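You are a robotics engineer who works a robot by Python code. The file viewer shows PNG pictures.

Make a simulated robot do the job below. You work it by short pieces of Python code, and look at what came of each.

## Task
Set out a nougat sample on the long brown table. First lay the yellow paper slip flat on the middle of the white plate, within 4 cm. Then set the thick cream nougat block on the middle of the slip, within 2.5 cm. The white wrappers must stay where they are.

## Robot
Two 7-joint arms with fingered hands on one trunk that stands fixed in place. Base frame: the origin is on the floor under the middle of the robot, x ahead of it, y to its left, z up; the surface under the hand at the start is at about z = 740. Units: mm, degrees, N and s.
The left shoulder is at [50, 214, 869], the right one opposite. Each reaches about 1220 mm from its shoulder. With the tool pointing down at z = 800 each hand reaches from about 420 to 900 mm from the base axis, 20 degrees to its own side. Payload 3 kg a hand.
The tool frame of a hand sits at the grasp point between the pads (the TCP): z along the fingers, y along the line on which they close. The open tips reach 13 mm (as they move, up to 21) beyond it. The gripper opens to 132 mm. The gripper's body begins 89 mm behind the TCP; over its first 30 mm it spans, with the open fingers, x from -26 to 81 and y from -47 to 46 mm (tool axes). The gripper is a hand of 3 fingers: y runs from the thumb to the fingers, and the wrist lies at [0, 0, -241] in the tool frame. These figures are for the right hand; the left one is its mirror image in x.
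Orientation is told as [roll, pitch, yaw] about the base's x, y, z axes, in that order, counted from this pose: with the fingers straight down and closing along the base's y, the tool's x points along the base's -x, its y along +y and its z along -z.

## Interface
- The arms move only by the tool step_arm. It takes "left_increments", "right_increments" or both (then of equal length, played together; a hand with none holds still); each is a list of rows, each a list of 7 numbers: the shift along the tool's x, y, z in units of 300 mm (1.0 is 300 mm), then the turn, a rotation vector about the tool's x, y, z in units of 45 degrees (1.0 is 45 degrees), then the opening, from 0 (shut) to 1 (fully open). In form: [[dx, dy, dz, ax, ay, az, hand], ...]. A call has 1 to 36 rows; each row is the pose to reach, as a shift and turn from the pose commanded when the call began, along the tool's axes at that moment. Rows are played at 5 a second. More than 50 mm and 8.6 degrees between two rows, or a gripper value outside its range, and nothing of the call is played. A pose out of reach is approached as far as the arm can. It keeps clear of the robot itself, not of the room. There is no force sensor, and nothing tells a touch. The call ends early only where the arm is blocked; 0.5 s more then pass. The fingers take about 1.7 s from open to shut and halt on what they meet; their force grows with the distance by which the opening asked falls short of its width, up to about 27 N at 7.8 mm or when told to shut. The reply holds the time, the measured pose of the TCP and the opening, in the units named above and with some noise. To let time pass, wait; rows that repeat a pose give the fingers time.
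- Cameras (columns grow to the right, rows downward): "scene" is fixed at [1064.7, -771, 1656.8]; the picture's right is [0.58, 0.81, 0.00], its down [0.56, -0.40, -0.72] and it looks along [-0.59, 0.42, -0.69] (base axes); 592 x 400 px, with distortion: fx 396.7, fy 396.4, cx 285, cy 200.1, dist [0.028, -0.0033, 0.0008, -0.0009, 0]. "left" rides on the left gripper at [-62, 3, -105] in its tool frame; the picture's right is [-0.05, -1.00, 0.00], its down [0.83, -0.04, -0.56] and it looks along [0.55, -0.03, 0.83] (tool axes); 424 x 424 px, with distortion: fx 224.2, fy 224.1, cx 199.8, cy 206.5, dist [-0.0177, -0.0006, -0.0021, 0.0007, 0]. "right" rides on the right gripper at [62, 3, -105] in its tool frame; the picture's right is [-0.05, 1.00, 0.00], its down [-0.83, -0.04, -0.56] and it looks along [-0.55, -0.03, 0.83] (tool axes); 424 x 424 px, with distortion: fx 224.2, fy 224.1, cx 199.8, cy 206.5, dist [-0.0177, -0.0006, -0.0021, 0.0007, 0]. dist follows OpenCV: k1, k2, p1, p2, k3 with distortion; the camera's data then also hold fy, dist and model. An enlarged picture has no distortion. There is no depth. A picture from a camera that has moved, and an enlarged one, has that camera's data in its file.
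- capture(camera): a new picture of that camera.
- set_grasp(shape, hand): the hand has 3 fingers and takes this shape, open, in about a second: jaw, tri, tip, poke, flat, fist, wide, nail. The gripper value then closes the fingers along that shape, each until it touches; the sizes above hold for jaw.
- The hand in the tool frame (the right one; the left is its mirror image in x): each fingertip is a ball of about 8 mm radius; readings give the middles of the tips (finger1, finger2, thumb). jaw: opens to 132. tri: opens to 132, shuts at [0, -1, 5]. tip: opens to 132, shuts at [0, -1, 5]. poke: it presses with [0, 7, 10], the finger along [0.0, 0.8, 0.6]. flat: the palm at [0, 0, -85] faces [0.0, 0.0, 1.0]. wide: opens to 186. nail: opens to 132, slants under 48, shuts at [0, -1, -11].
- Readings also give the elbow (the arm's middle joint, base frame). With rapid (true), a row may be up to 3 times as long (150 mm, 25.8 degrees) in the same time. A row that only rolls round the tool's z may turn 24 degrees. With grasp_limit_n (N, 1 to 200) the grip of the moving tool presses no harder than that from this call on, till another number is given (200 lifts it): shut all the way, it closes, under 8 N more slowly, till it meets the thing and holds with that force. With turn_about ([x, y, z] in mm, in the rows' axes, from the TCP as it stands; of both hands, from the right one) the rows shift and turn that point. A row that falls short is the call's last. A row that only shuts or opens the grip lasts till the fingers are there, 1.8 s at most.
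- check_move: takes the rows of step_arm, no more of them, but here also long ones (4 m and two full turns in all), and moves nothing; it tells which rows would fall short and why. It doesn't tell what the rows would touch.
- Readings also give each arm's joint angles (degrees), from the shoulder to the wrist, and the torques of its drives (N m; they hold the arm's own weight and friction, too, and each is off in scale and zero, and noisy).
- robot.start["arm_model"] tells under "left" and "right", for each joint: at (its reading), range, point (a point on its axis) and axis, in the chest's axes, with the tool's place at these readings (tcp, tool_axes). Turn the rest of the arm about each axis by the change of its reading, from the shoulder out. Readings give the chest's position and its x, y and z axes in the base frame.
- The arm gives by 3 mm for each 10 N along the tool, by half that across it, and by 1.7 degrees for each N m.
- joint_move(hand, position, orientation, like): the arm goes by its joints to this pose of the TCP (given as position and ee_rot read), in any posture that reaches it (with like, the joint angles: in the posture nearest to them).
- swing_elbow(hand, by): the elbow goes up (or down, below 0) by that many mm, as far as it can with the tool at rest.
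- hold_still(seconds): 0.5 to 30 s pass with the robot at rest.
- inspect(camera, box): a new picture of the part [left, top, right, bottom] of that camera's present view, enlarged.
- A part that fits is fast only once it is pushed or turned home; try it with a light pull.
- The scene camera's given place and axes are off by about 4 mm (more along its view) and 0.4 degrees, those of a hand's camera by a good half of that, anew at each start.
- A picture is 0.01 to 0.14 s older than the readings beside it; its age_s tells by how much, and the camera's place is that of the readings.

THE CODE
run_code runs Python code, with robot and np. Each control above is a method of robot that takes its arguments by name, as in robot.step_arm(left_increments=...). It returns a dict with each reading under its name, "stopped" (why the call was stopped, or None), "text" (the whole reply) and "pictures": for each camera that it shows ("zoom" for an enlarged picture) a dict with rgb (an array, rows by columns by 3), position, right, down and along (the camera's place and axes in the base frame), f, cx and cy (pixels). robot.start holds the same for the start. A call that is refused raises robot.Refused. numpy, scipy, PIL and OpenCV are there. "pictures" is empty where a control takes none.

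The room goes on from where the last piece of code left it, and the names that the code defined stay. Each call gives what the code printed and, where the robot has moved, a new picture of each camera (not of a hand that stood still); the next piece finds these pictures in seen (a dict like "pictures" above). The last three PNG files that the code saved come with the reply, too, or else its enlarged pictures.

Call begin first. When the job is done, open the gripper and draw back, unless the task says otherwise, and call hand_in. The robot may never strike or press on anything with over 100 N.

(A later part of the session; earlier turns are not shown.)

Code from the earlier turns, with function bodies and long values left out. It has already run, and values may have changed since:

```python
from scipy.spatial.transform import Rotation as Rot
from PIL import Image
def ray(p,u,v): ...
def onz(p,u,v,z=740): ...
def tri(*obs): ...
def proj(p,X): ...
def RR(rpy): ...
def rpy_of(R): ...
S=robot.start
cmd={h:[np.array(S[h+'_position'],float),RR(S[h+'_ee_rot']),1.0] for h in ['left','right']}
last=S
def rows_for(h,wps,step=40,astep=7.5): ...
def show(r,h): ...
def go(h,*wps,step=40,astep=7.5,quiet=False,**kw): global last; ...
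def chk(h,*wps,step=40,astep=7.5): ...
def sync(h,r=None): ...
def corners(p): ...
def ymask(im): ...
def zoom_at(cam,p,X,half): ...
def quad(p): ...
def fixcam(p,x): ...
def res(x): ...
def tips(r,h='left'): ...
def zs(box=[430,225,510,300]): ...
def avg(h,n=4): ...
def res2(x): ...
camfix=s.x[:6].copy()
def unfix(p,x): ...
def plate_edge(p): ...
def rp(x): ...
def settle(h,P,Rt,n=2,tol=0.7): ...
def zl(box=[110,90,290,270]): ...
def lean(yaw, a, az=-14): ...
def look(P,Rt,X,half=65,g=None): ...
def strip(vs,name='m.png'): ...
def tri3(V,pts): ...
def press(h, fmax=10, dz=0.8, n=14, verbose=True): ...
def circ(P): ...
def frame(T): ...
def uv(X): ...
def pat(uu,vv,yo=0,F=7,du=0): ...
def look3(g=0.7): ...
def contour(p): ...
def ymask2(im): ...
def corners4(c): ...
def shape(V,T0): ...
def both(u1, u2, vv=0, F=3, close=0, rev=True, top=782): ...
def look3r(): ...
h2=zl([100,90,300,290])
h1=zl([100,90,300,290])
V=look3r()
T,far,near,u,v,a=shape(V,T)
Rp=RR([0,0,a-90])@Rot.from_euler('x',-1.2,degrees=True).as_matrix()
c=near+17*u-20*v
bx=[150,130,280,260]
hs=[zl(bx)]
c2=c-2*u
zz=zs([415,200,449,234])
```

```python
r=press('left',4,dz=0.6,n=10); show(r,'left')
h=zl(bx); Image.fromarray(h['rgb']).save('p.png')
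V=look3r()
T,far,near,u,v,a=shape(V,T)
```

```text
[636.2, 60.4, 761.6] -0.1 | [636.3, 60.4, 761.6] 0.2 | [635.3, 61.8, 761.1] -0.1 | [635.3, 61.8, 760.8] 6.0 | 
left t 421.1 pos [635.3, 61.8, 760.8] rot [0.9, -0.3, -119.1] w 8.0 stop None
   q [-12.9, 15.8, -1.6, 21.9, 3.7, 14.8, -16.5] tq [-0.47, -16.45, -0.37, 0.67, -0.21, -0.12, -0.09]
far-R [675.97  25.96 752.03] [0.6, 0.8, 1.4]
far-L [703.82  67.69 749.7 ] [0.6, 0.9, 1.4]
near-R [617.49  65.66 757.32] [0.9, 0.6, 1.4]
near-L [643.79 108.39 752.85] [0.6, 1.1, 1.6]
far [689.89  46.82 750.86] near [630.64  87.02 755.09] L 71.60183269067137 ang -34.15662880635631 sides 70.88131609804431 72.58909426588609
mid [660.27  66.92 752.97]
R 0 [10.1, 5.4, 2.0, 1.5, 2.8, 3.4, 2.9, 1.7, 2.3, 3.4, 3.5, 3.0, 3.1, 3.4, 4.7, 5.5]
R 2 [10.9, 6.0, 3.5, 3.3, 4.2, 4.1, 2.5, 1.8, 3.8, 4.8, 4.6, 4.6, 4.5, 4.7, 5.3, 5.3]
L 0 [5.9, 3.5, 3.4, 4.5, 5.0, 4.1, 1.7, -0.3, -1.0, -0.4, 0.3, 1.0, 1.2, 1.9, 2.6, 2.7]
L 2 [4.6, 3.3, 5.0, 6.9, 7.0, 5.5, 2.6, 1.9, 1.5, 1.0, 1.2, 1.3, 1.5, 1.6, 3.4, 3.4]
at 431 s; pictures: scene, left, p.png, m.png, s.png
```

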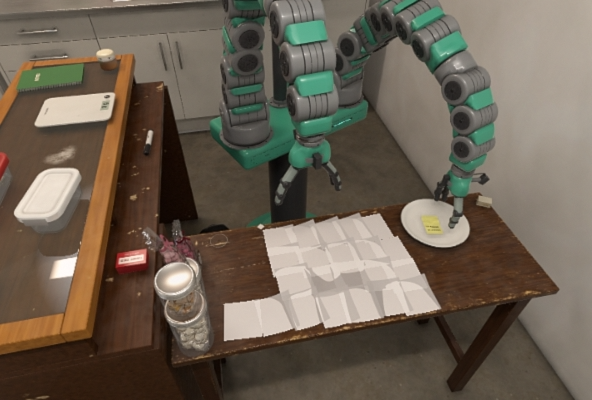

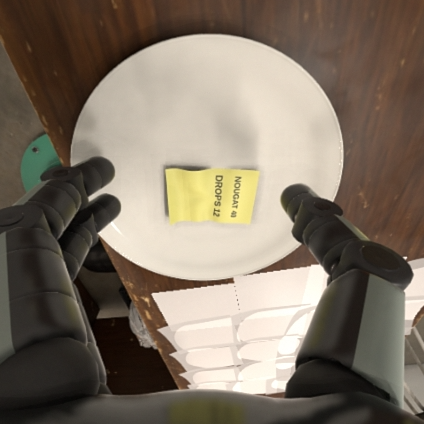

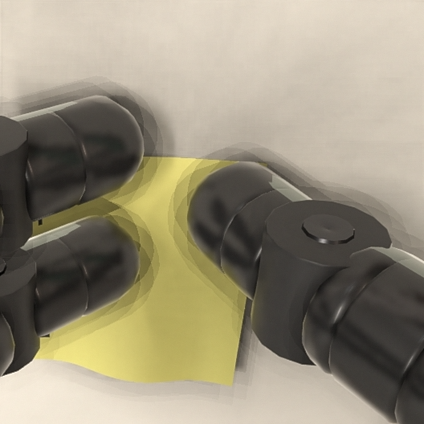

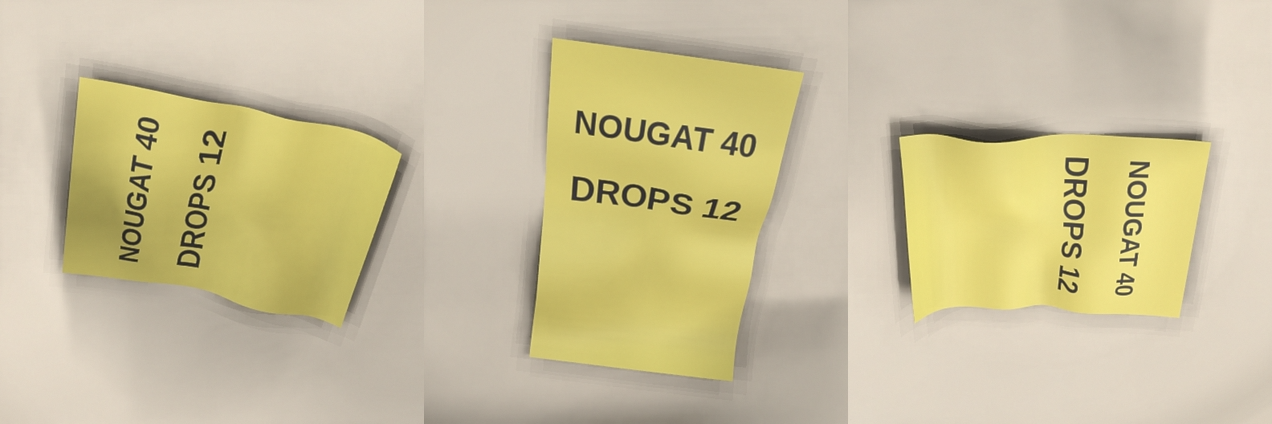

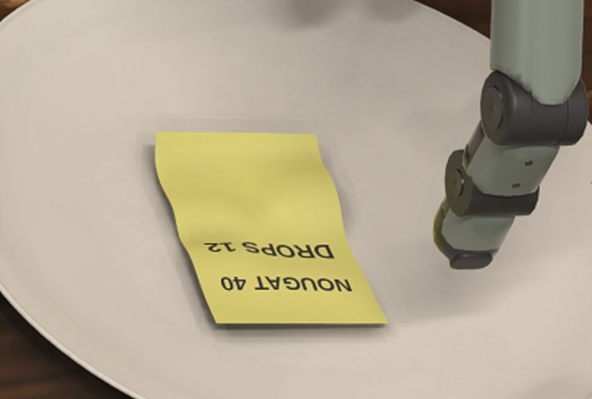

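```python
Tslip=dict(T); slipmid=(far+near)/2; slipang=a
BL=np.array([687.4,284.8,755.])
go('left',([670,150,850],lean(-20,0),0.6),quiet=True)
VB=[look([687,283,830],lean(-40,0),BL,half=42,g=0.6),look([685,275,825],lean(-95,0),BL,half=42),look([683,282,820],lean(-145,0),BL,half=42)]
strip(VB); show(last,'left')
```

```text
left t 439.5 pos [685.6, 282.3, 819.2] rot [-0.2, -0.3, -145.3] w 78.9 stop None
   q [-0.7, 15.8, 6.1, 18.3, -9.7, 19.8, -58.7] tq [-0.25, -20.34, -2.76, -1.26, -0.26, -0.09, -0.01]
at 440 s; pictures: scene, left, m.png
```

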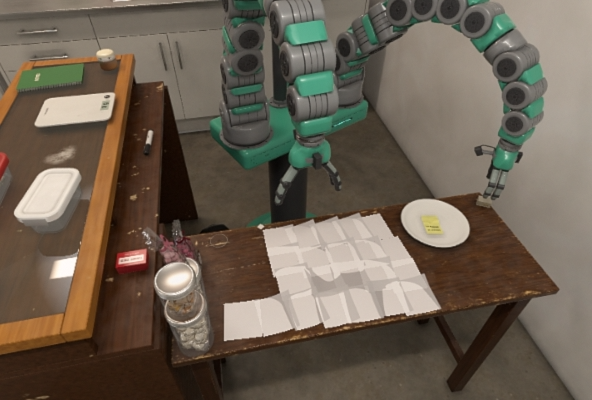

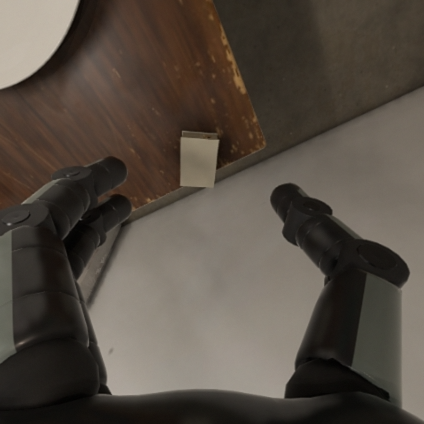

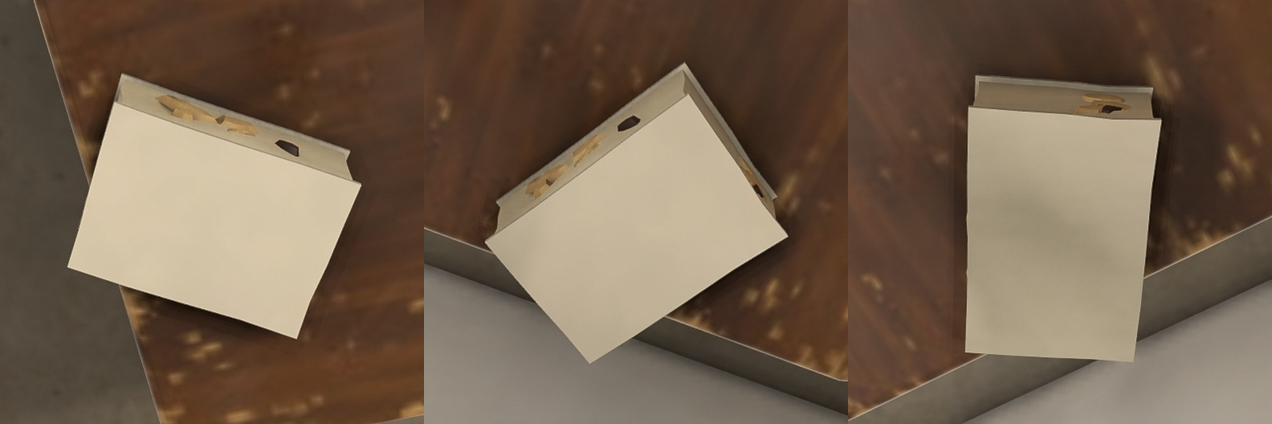

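```python
TB=tri3(VB,{'A':[(114,101),(485,241),(965,352)],'B':[(361,183),(688,95),(968,106)],'C':[(297,339),(788,236),(1161,119)],'D':[(67,266),(590,363),(1134,361)],
'Bb':[(350,151),(685,62),(975,75)]})
bc=np.mean([TB[k] for k in 'ABCD'],0); d=(TB['A']-TB['B']+TB['D']-TB['C'])/2; ba=np.degrees(np.arctan2(d[1],d[0]))
print(bc,np.linalg.norm(d),np.linalg.norm(TB['C']-TB['B']),ba)
RB=RR([0,0,ba-180])
go('left',([bc[0],bc[1],782],RB,52/132),step=12)
r=settle('left',np.array([bc[0],bc[1],772]),RB,n=2)
h=zl(); zz=zs([460,175,510,225])
```

```text
A [713.34 284.39 758.77] [0.7, 1.1, 0.5]
B [679.94 261.46 758.86] [0.8, 1.2, 0.6]
C [663.97 284.88 759.26] [0.6, 1.0, 0.5]
D [697.6  307.8  758.52] [0.7, 1.1, 0.5]
Bb [679.88 261.39 741.8 ] [0.7, 1.1, 0.5]
[688.71 284.63 758.85] 40.608631612960956 28.347564294234058 34.37883851201482
left t 441.3 pos [690.7, 283.4, 780.3] rot [0.2, -0.3, -145.6] w 55.5 stop None
   q [-0.8, 17.1, 6.6, 18.3, -9.7, 18.4, -59.6] tq [0.04, -20.32, -2.63, -1.6, -0.33, 0.24, -0.06]
left t 444.0 pos [691.3, 285.1, 771.4] rot [-0.3, 0.0, -145.6] w 53.1 stop None
   q [-0.6, 17.3, 6.3, 18.5, -9.9, 18.0, -59.2] tq [-0.31, -20.9, -2.42, -1.25, -0.28, 0.02, -0.12]
at 444 s; pictures: scene, left, 759_zoom.png, 760_zoom.png
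```

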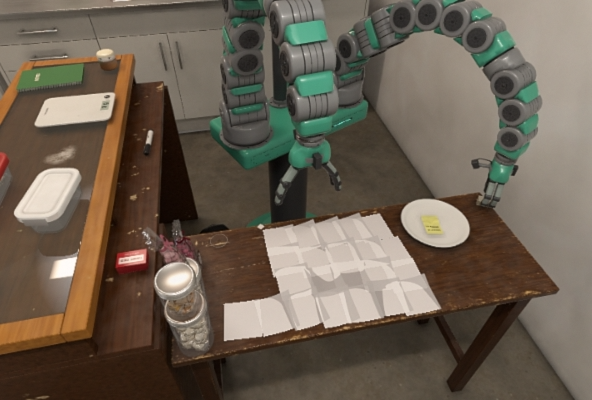

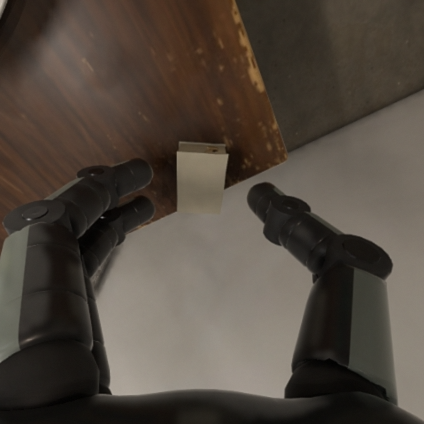

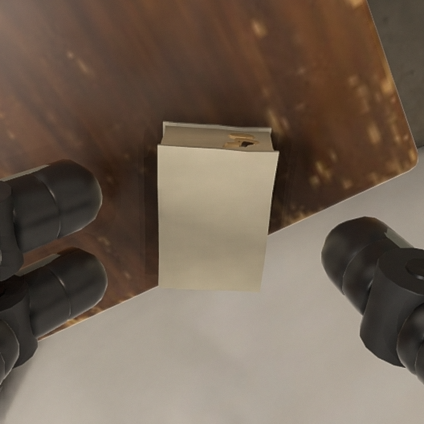

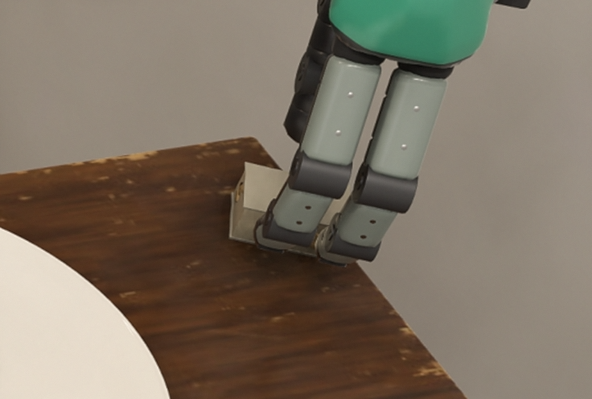

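```python
sync('left')
go('left',([bc[0],bc[1],759],None,None),step=4)
r=settle('left',np.array([bc[0],bc[1],758]),RB,n=1,tol=1.3)
r=go('left',(None,None,38/132,3))
r=go('left',(None,None,0.0,1),grasp_limit_n=4)
r=robot.hold_still(seconds=1.0); show(r,'left'); print(r['left_fingertips'])
gripP=np.array(r['left_position'])
h=zl(); zz=zs([460,175,510,225])
```

```text
left t 445.0 pos [684.4, 285.6, 758.1] rot [-0.4, -0.1, -145.6] w 53.1 stop None
   q [-0.4, 17.4, 6.3, 18.9, -10.0, 17.4, -59.0] tq [-0.45, -21.74, -1.77, -1.96, -0.34, 0.06, -0.05]
left t 446.6 pos [689.8, 284.5, 758.0] rot [0.2, 0.1, -145.6] w 53.1 stop None
   q [-0.7, 17.6, 6.5, 18.7, -9.8, 17.3, -59.3] tq [-0.63, -20.82, -2.36, -1.51, -0.26, 0.05, -0.09]
left t 448.3 pos [689.8, 284.5, 758.0] rot [0.2, 0.1, -145.6] w 39.1 stop None
   q [-0.7, 17.6, 6.5, 18.7, -9.8, 17.3, -59.3] tq [-0.63, -20.74, -2.56, -0.94, -0.26, 0.03, -0.08]
left t 449.6 pos [689.8, 284.5, 757.9] rot [0.2, 0.1, -145.6] w 27.1 stop None
   q [-0.7, 17.6, 6.5, 18.7, -9.8, 17.3, -59.3] tq [-0.63, -20.84, -2.3, -1.01, -0.22, 0.02, -0.07]
left t 450.6 pos [689.9, 284.5, 758.0] rot [0.2, 0.1, -145.6] w 26.8 stop None
   q [-0.7, 17.6, 6.5, 18.7, -9.8, 17.3, -59.3] tq [-0.19, -20.37, -2.04, -0.85, -0.28, 0.11, -0.07]
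[[-12.8, 20.7, 4.6], [12.7, 21.3, 5.3], [0.2, -21.5, 3.8]]
at 451 s; pictures: scene, left, 769_zoom.png, 770_zoom.png
```

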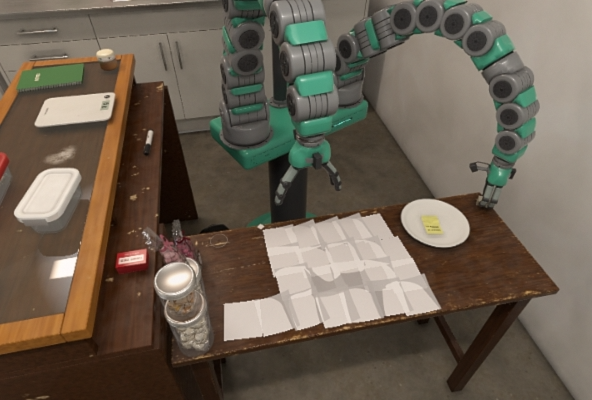

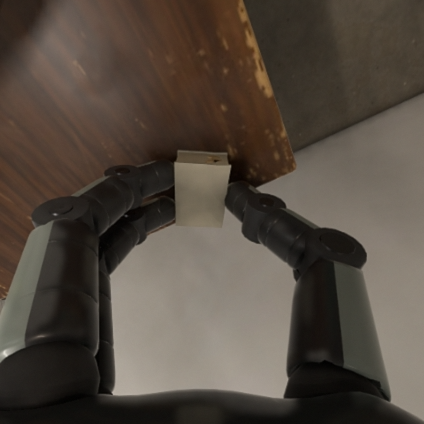

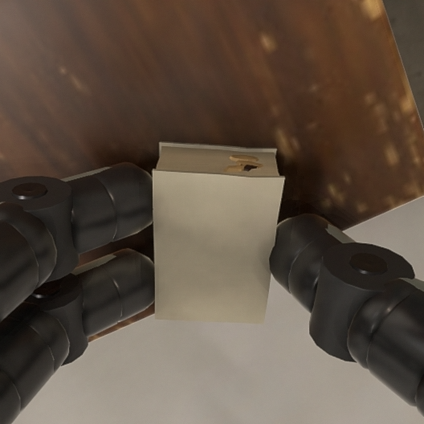

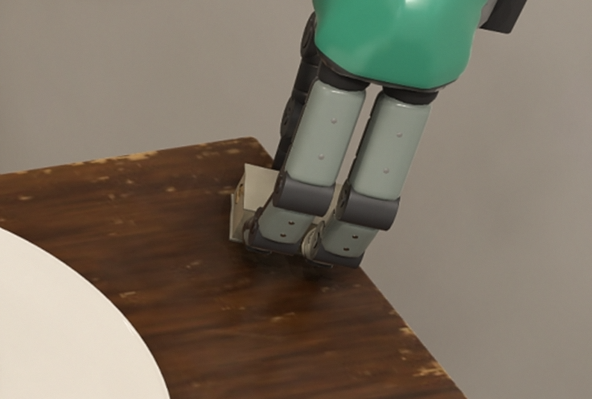

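```python
go('left',(cmd['left'][0]+[0,0,6],None,None),(cmd['left'][0]+[-2,-22,22],None,None),step=4)
r=robot.hold_still(seconds=0.5); show(r,'left')
h=zl(); zz=zs([455,170,510,225])
```

```text
left t 452.9 pos [689.4, 261.3, 780.5] rot [0.2, 0.1, -145.6] w 26.8 stop None
   q [-1.9, 16.8, 5.8, 18.8, -8.9, 17.9, -57.4] tq [-0.26, -20.51, -1.58, -1.4, -0.16, -0.1, -0.1]
left t 453.4 pos [689.4, 261.4, 780.6] rot [0.2, 0.1, -145.6] w 26.8 stop None
   q [-1.9, 16.8, 5.8, 18.8, -8.9, 17.9, -57.4] tq [-0.02, -22.04, -2.31, -1.86, -0.27, 0.01, -0.05]
at 453 s; pictures: scene, left, 774_zoom.png, 775_zoom.png
```

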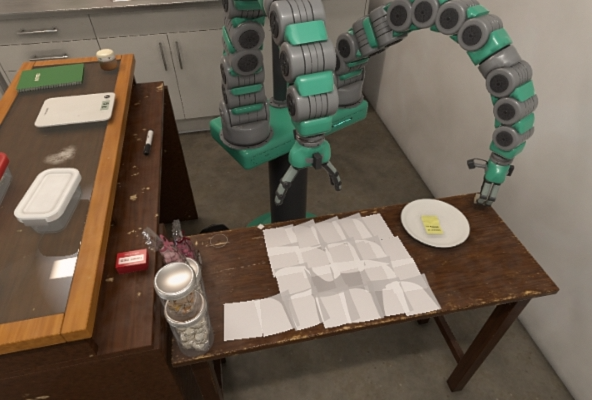

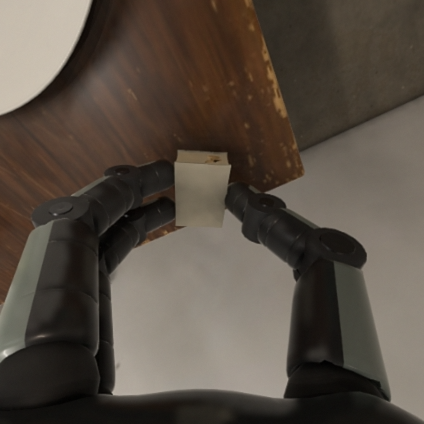

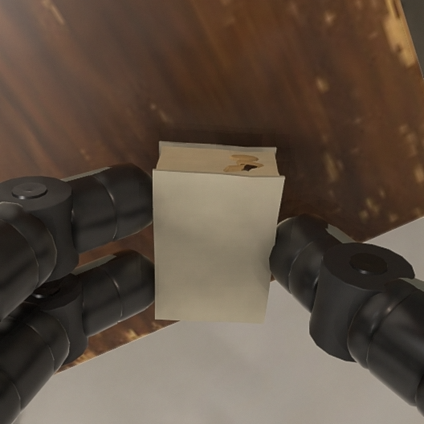

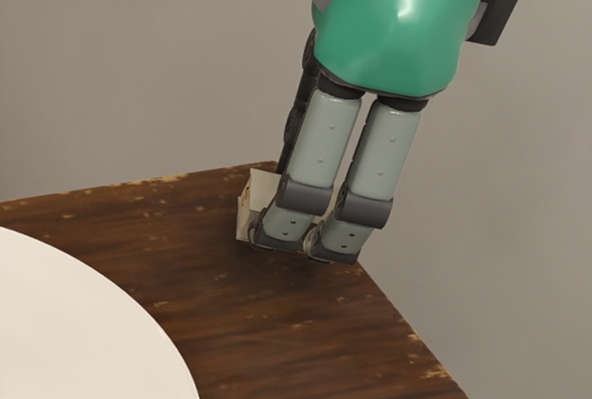

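```python
RS=RR([0,0,slipang-90])
go('left',([686,245,810],None,None),([slipmid[0],slipmid[1],810],RS,None),step=15)
go('left',([slipmid[0],slipmid[1],780],None,None),step=6)
r=settle('left',np.array([slipmid[0],slipmid[1],776]),RS,n=2,tol=1.2)
h=zl([100,90,300,290]); zz=zs([410,200,456,242])
```

```text
left t 456.8 pos [663.4, 65.1, 813.1] rot [0.6, -0.1, -124.3] w 26.8 stop None
   q [-11.4, 15.5, -1.9, 19.5, 3.5, 18.4, -22.1] tq [-0.57, -21.19, -0.28, -1.63, -0.15, -0.08, -0.14]
left t 458.0 pos [662.4, 66.7, 783.0] rot [0.4, -0.1, -124.3] w 26.8 stop None
   q [-11.4, 16.2, -1.9, 19.9, 3.5, 17.2, -22.3] tq [-0.45, -21.84, -0.2, -2.4, -0.21, 0.16, -0.08]
left t 460.2 pos [659.5, 66.7, 775.4] rot [0.0, -0.1, -124.3] w 26.8 stop None
   q [-11.4, 16.5, -2.0, 19.9, 3.5, 17.0, -22.1] tq [-0.26, -20.69, -0.23, -1.68, -0.27, -0.06, -0.05]
at 460 s; pictures: scene, left, 783_zoom.png, 784_zoom.png
```

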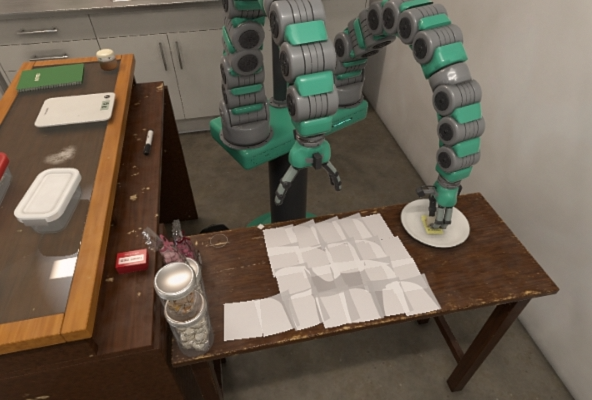

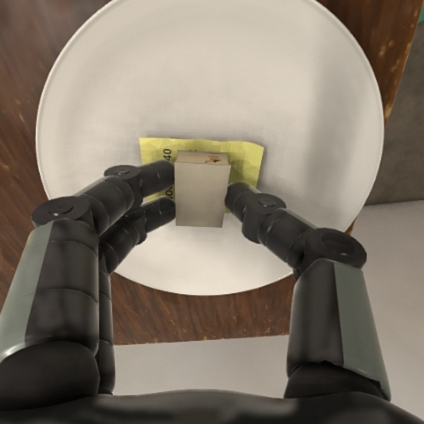

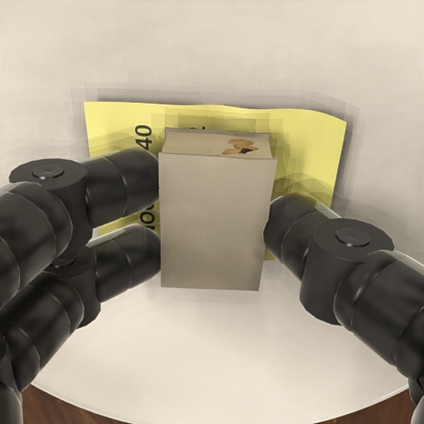

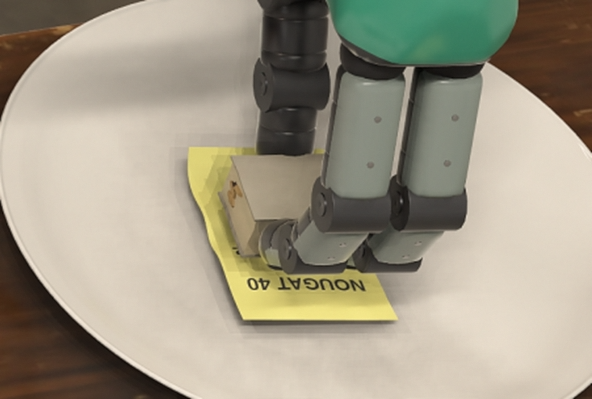

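```python
go('left',(cmd['left'][0]-[0,0,8],None,None),step=2)
r=press('left',1.8,dz=0.6,n=9); show(r,'left')
h=zl([100,90,300,290]); zz=zs([410,200,456,242])
```

```text
left t 461.3 pos [659.8, 67.2, 767.1] rot [0.0, -0.1, -124.3] w 26.8 stop None
   q [-11.4, 16.7, -2.0, 19.9, 3.5, 16.7, -22.1] tq [-0.24, -20.68, -0.35, -1.29, -0.21, 0.09, -0.1]
[659.9, 67.4, 767.3] 1.5 | [657.5, 66.5, 766.3] 1.7 | [659.3, 64.9, 764.7] 3.4 | 
left t 465.0 pos [659.3, 64.9, 764.7] rot [0.0, -0.1, -124.3] w 26.0 stop None
   q [-11.5, 16.8, -2.0, 20.0, 3.5, 16.6, -22.0] tq [-0.74, -18.86, -0.53, -0.18, -0.21, 0.14, -0.1]
at 465 s; pictures: scene, left, 794_zoom.png, 795_zoom.png
```

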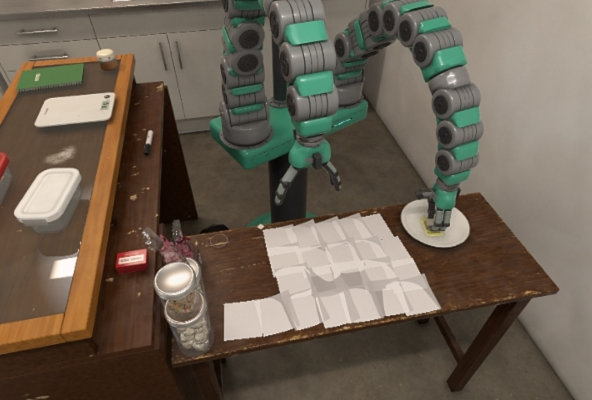

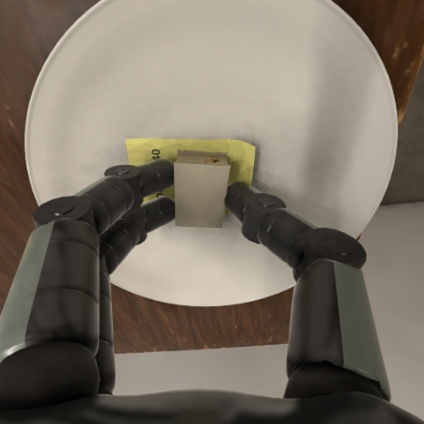

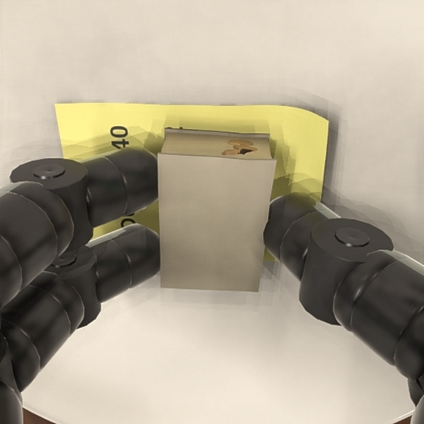

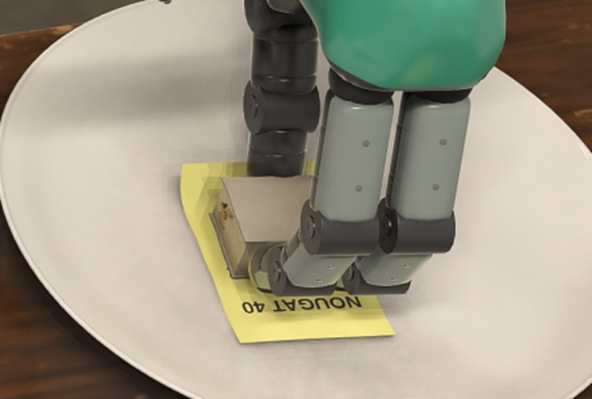

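```python
cmd['left'][2]=30/132
go('left',(None,None,37/132,3))
robot.hold_still(seconds=0.7)
go('left',(cmd['left'][0]+[0,0,30],None,None),step=4,grasp_limit_n=200)
SL=np.array([663,65,753.])
V=[look(P,lean(y,0),SL,half=64,g=0.7) for P,y in [([652,50,815],-120),([660,70,815],-30),([668,95,815],55)]]
strip(V); zz=zs([415,203,455,241]); Image.fromarray(zz['rgb']).save('s.png')
T,far,near,u,v,a=shape(V,Tslip)
```

```text
left t 466.7 pos [659.3, 64.9, 764.5] rot [0.0, -0.1, -124.3] w 35.2 stop None
   q [-11.5, 16.8, -2.0, 20.0, 3.5, 16.6, -22.0] tq [-0.64, -20.75, -0.33, -1.37, -0.23, 0.04, -0.13]
left t 469.5 pos [659.5, 67.2, 794.9] rot [0.0, -0.1, -124.3] w 35.6 stop None
   q [-11.5, 15.9, -2.0, 19.7, 3.5, 17.8, -22.0] tq [-0.61, -21.18, -0.36, -1.24, -0.26, -0.01, -0.08]
far-R [679.92  21.42 748.14] [0.2, 0.2, 0.4]
far-L [706.38  63.3  748.35] [0.6, 0.1, 0.6]
near-R [622.39  57.11 757.86] [0.3, 0.5, 0.4]
near-L [644.93 101.38 752.34] [0.3, 0.5, 0.7]
far [693.15  42.36 748.24] near [633.66  79.24 755.1 ] L 69.99300950767869 ang -31.795775666694812 sides 68.39319301201334 72.39809482209691
mid [663.41  60.8  751.67]
R 0 [9.4, 3.6, 0.4, 0.3, 1.6, 2.9, 2.0, 1.2, 1.8, 1.3, 0.4, -0.0, -0.9, -0.8, -0.6, -0.6]
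R 2 [10.3, 6.7, 2.4, -111.3, -117.6, -118.0, -118.0, -117.0, -117.0, -115.2, -26.4, -57.0, 0.0, 0.5, 0.5, 0.5]
L 0 [-82.0, -39.1, -10.8, -112.5, -113.7, -114.8, -114.7, -115.2, -116.4, -60.1, 0.3, 0.1, 0.1, 0.3, 0.5, 0.5]
L 2 [2.8, -0.1, -0.8, -0.8, -1.5, -1.5, -1.5, -1.5, -1.5, -1.5, -1.1, -0.8, -0.8, -0.8, -0.5, 1.1]
at 477 s; pictures: scene, left, m.png, s.png
```

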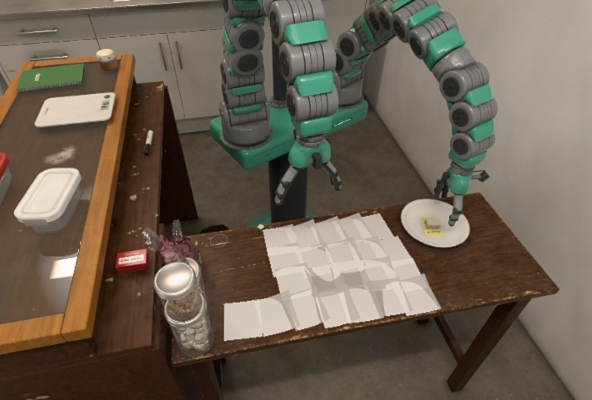

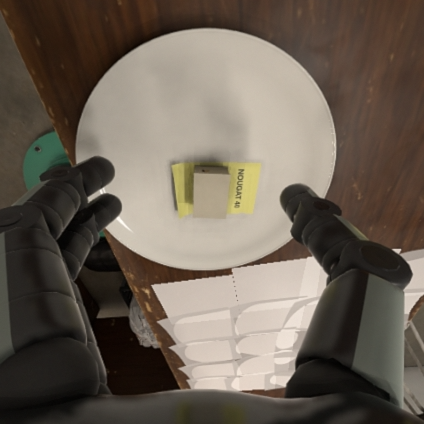

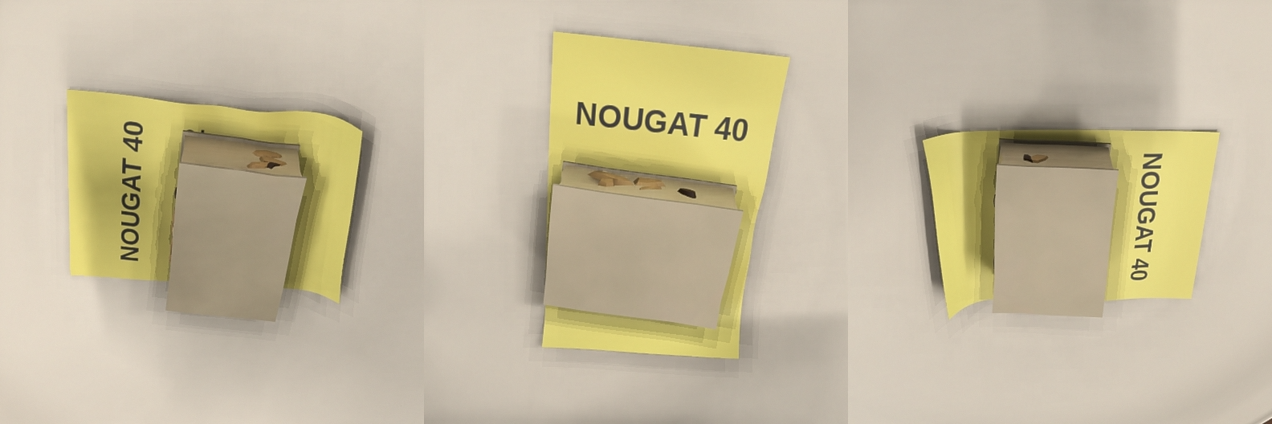

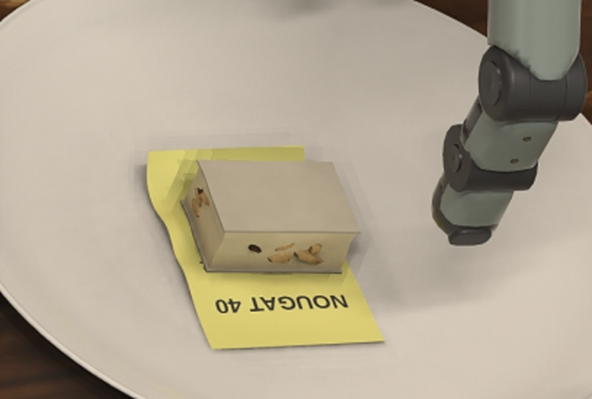

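```python
TB2=tri3(V,{'1':[(178,167),(743,210),(1103,317)],'2':[(306,177),(717,328),(993,313)],'3':[(276,321),(544,303),(997,165)],'4':[(166,310),(553,184),(1118,170)]})
b2=np.mean(list(TB2.values()),0); sm=(far+near)/2
p=fixcam(seen['left'],camfix)
P=np.array([onz(p,*q,761) for q in [(76,135),(90,85),(140,42),(205,28),(270,42),(320,90),(337,150),(331,190),(270,258),(210,270),(150,256)]]); pc,_=circ(P)
print('plate',pc,'slip',sm,'block',b2,'slip-plate',np.linalg.norm(sm[:2]-pc[:2]),'block-slip',np.linalg.norm(b2[:2]-sm[:2]))
go('left',([660,100,900],lean(30,0),1.0),([630,140,1020],lean(-13,0),1.0))
r=robot.hold_still(seconds=3)
e=robot.capture(camera='scene')['pictures']['scene']
A=S['pictures']['scene']['rgb'];B=e['rgb']
D=np.clip(np.abs(A.astype(int)-B).max(2)*3,0,255).astype(np.uint8)
Image.fromarray(np.hstack([A[160:380,130:570],B[160:380,130:570],np.dstack([D]*3)[160:380,130:570]])).save('d.png')
zz=zs([385,180,505,270]); Image.fromarray(zz['rgb']).save('s.png')
```

```text
1 [661.1   42.34 768.44] [0.4, 0.2, 0.4]
2 [637.33  57.7  767.46] [0.4, 0.2, 0.6]
3 [659.9   91.16 765.05] [0.6, 0.1, 0.6]
4 [682.98  75.58 765.3 ] [0.5, 0.1, 0.5]
plate [661.66  74.85 100.97] slip [663.41  60.8  751.67] block [660.33  66.69 766.56] slip-plate 14.151534673272218 block-slip 6.645436208094068
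left t 479.7 pos [630.0, 141.3, 1020.8] rot [0.1, 0.2, -12.9] w 131.4 stop None
   q [4.2, 9.7, -8.6, 16.7, 14.9, 27.7, 79.7] tq [0.2, -18.34, 1.79, -0.44, -0.33, -0.3, -0.1]
at 483 s; pictures: scene, left, d.png, s.png
```

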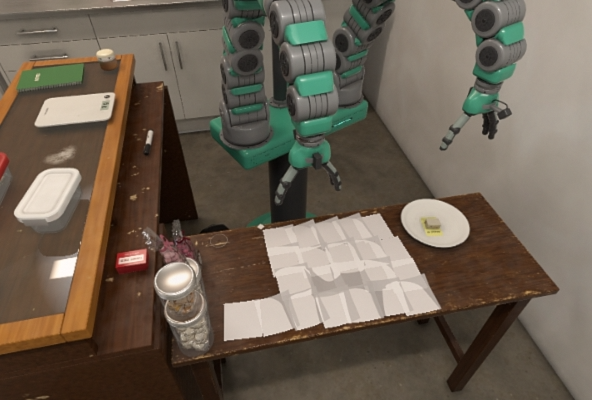

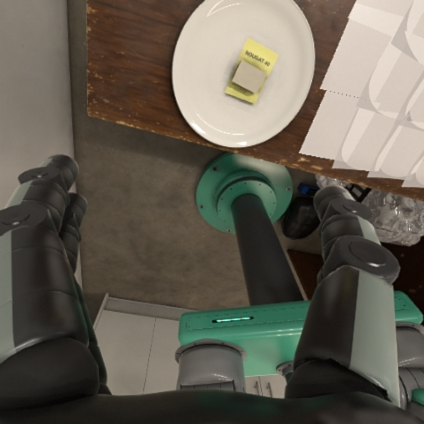

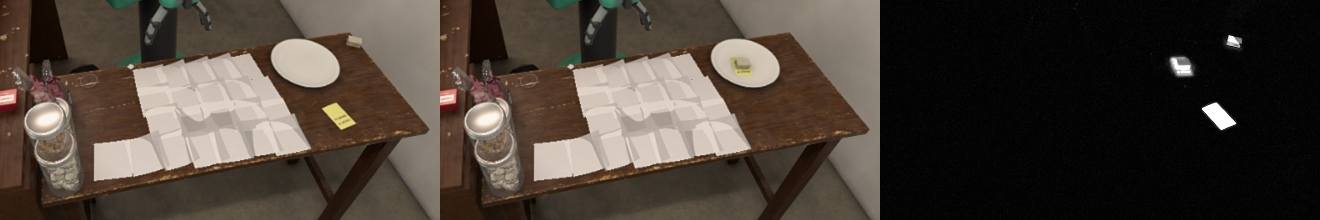

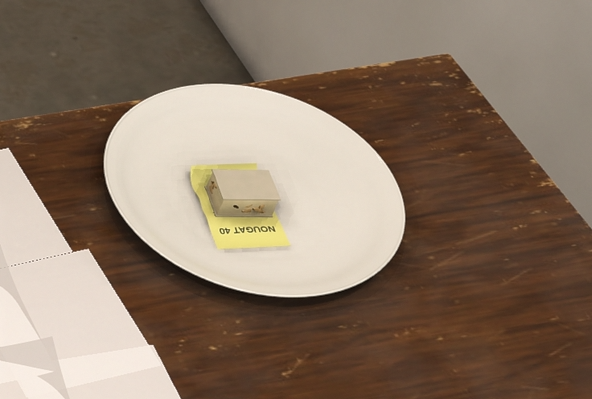

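```python
zz=zs([240,212,280,242])
```

```text
at 483 s; pictures: 819_zoom.png
```

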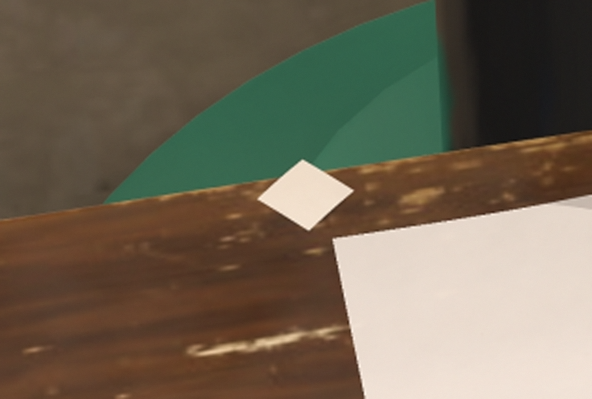

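Request:
hand_in()

```text
Handed in.
```

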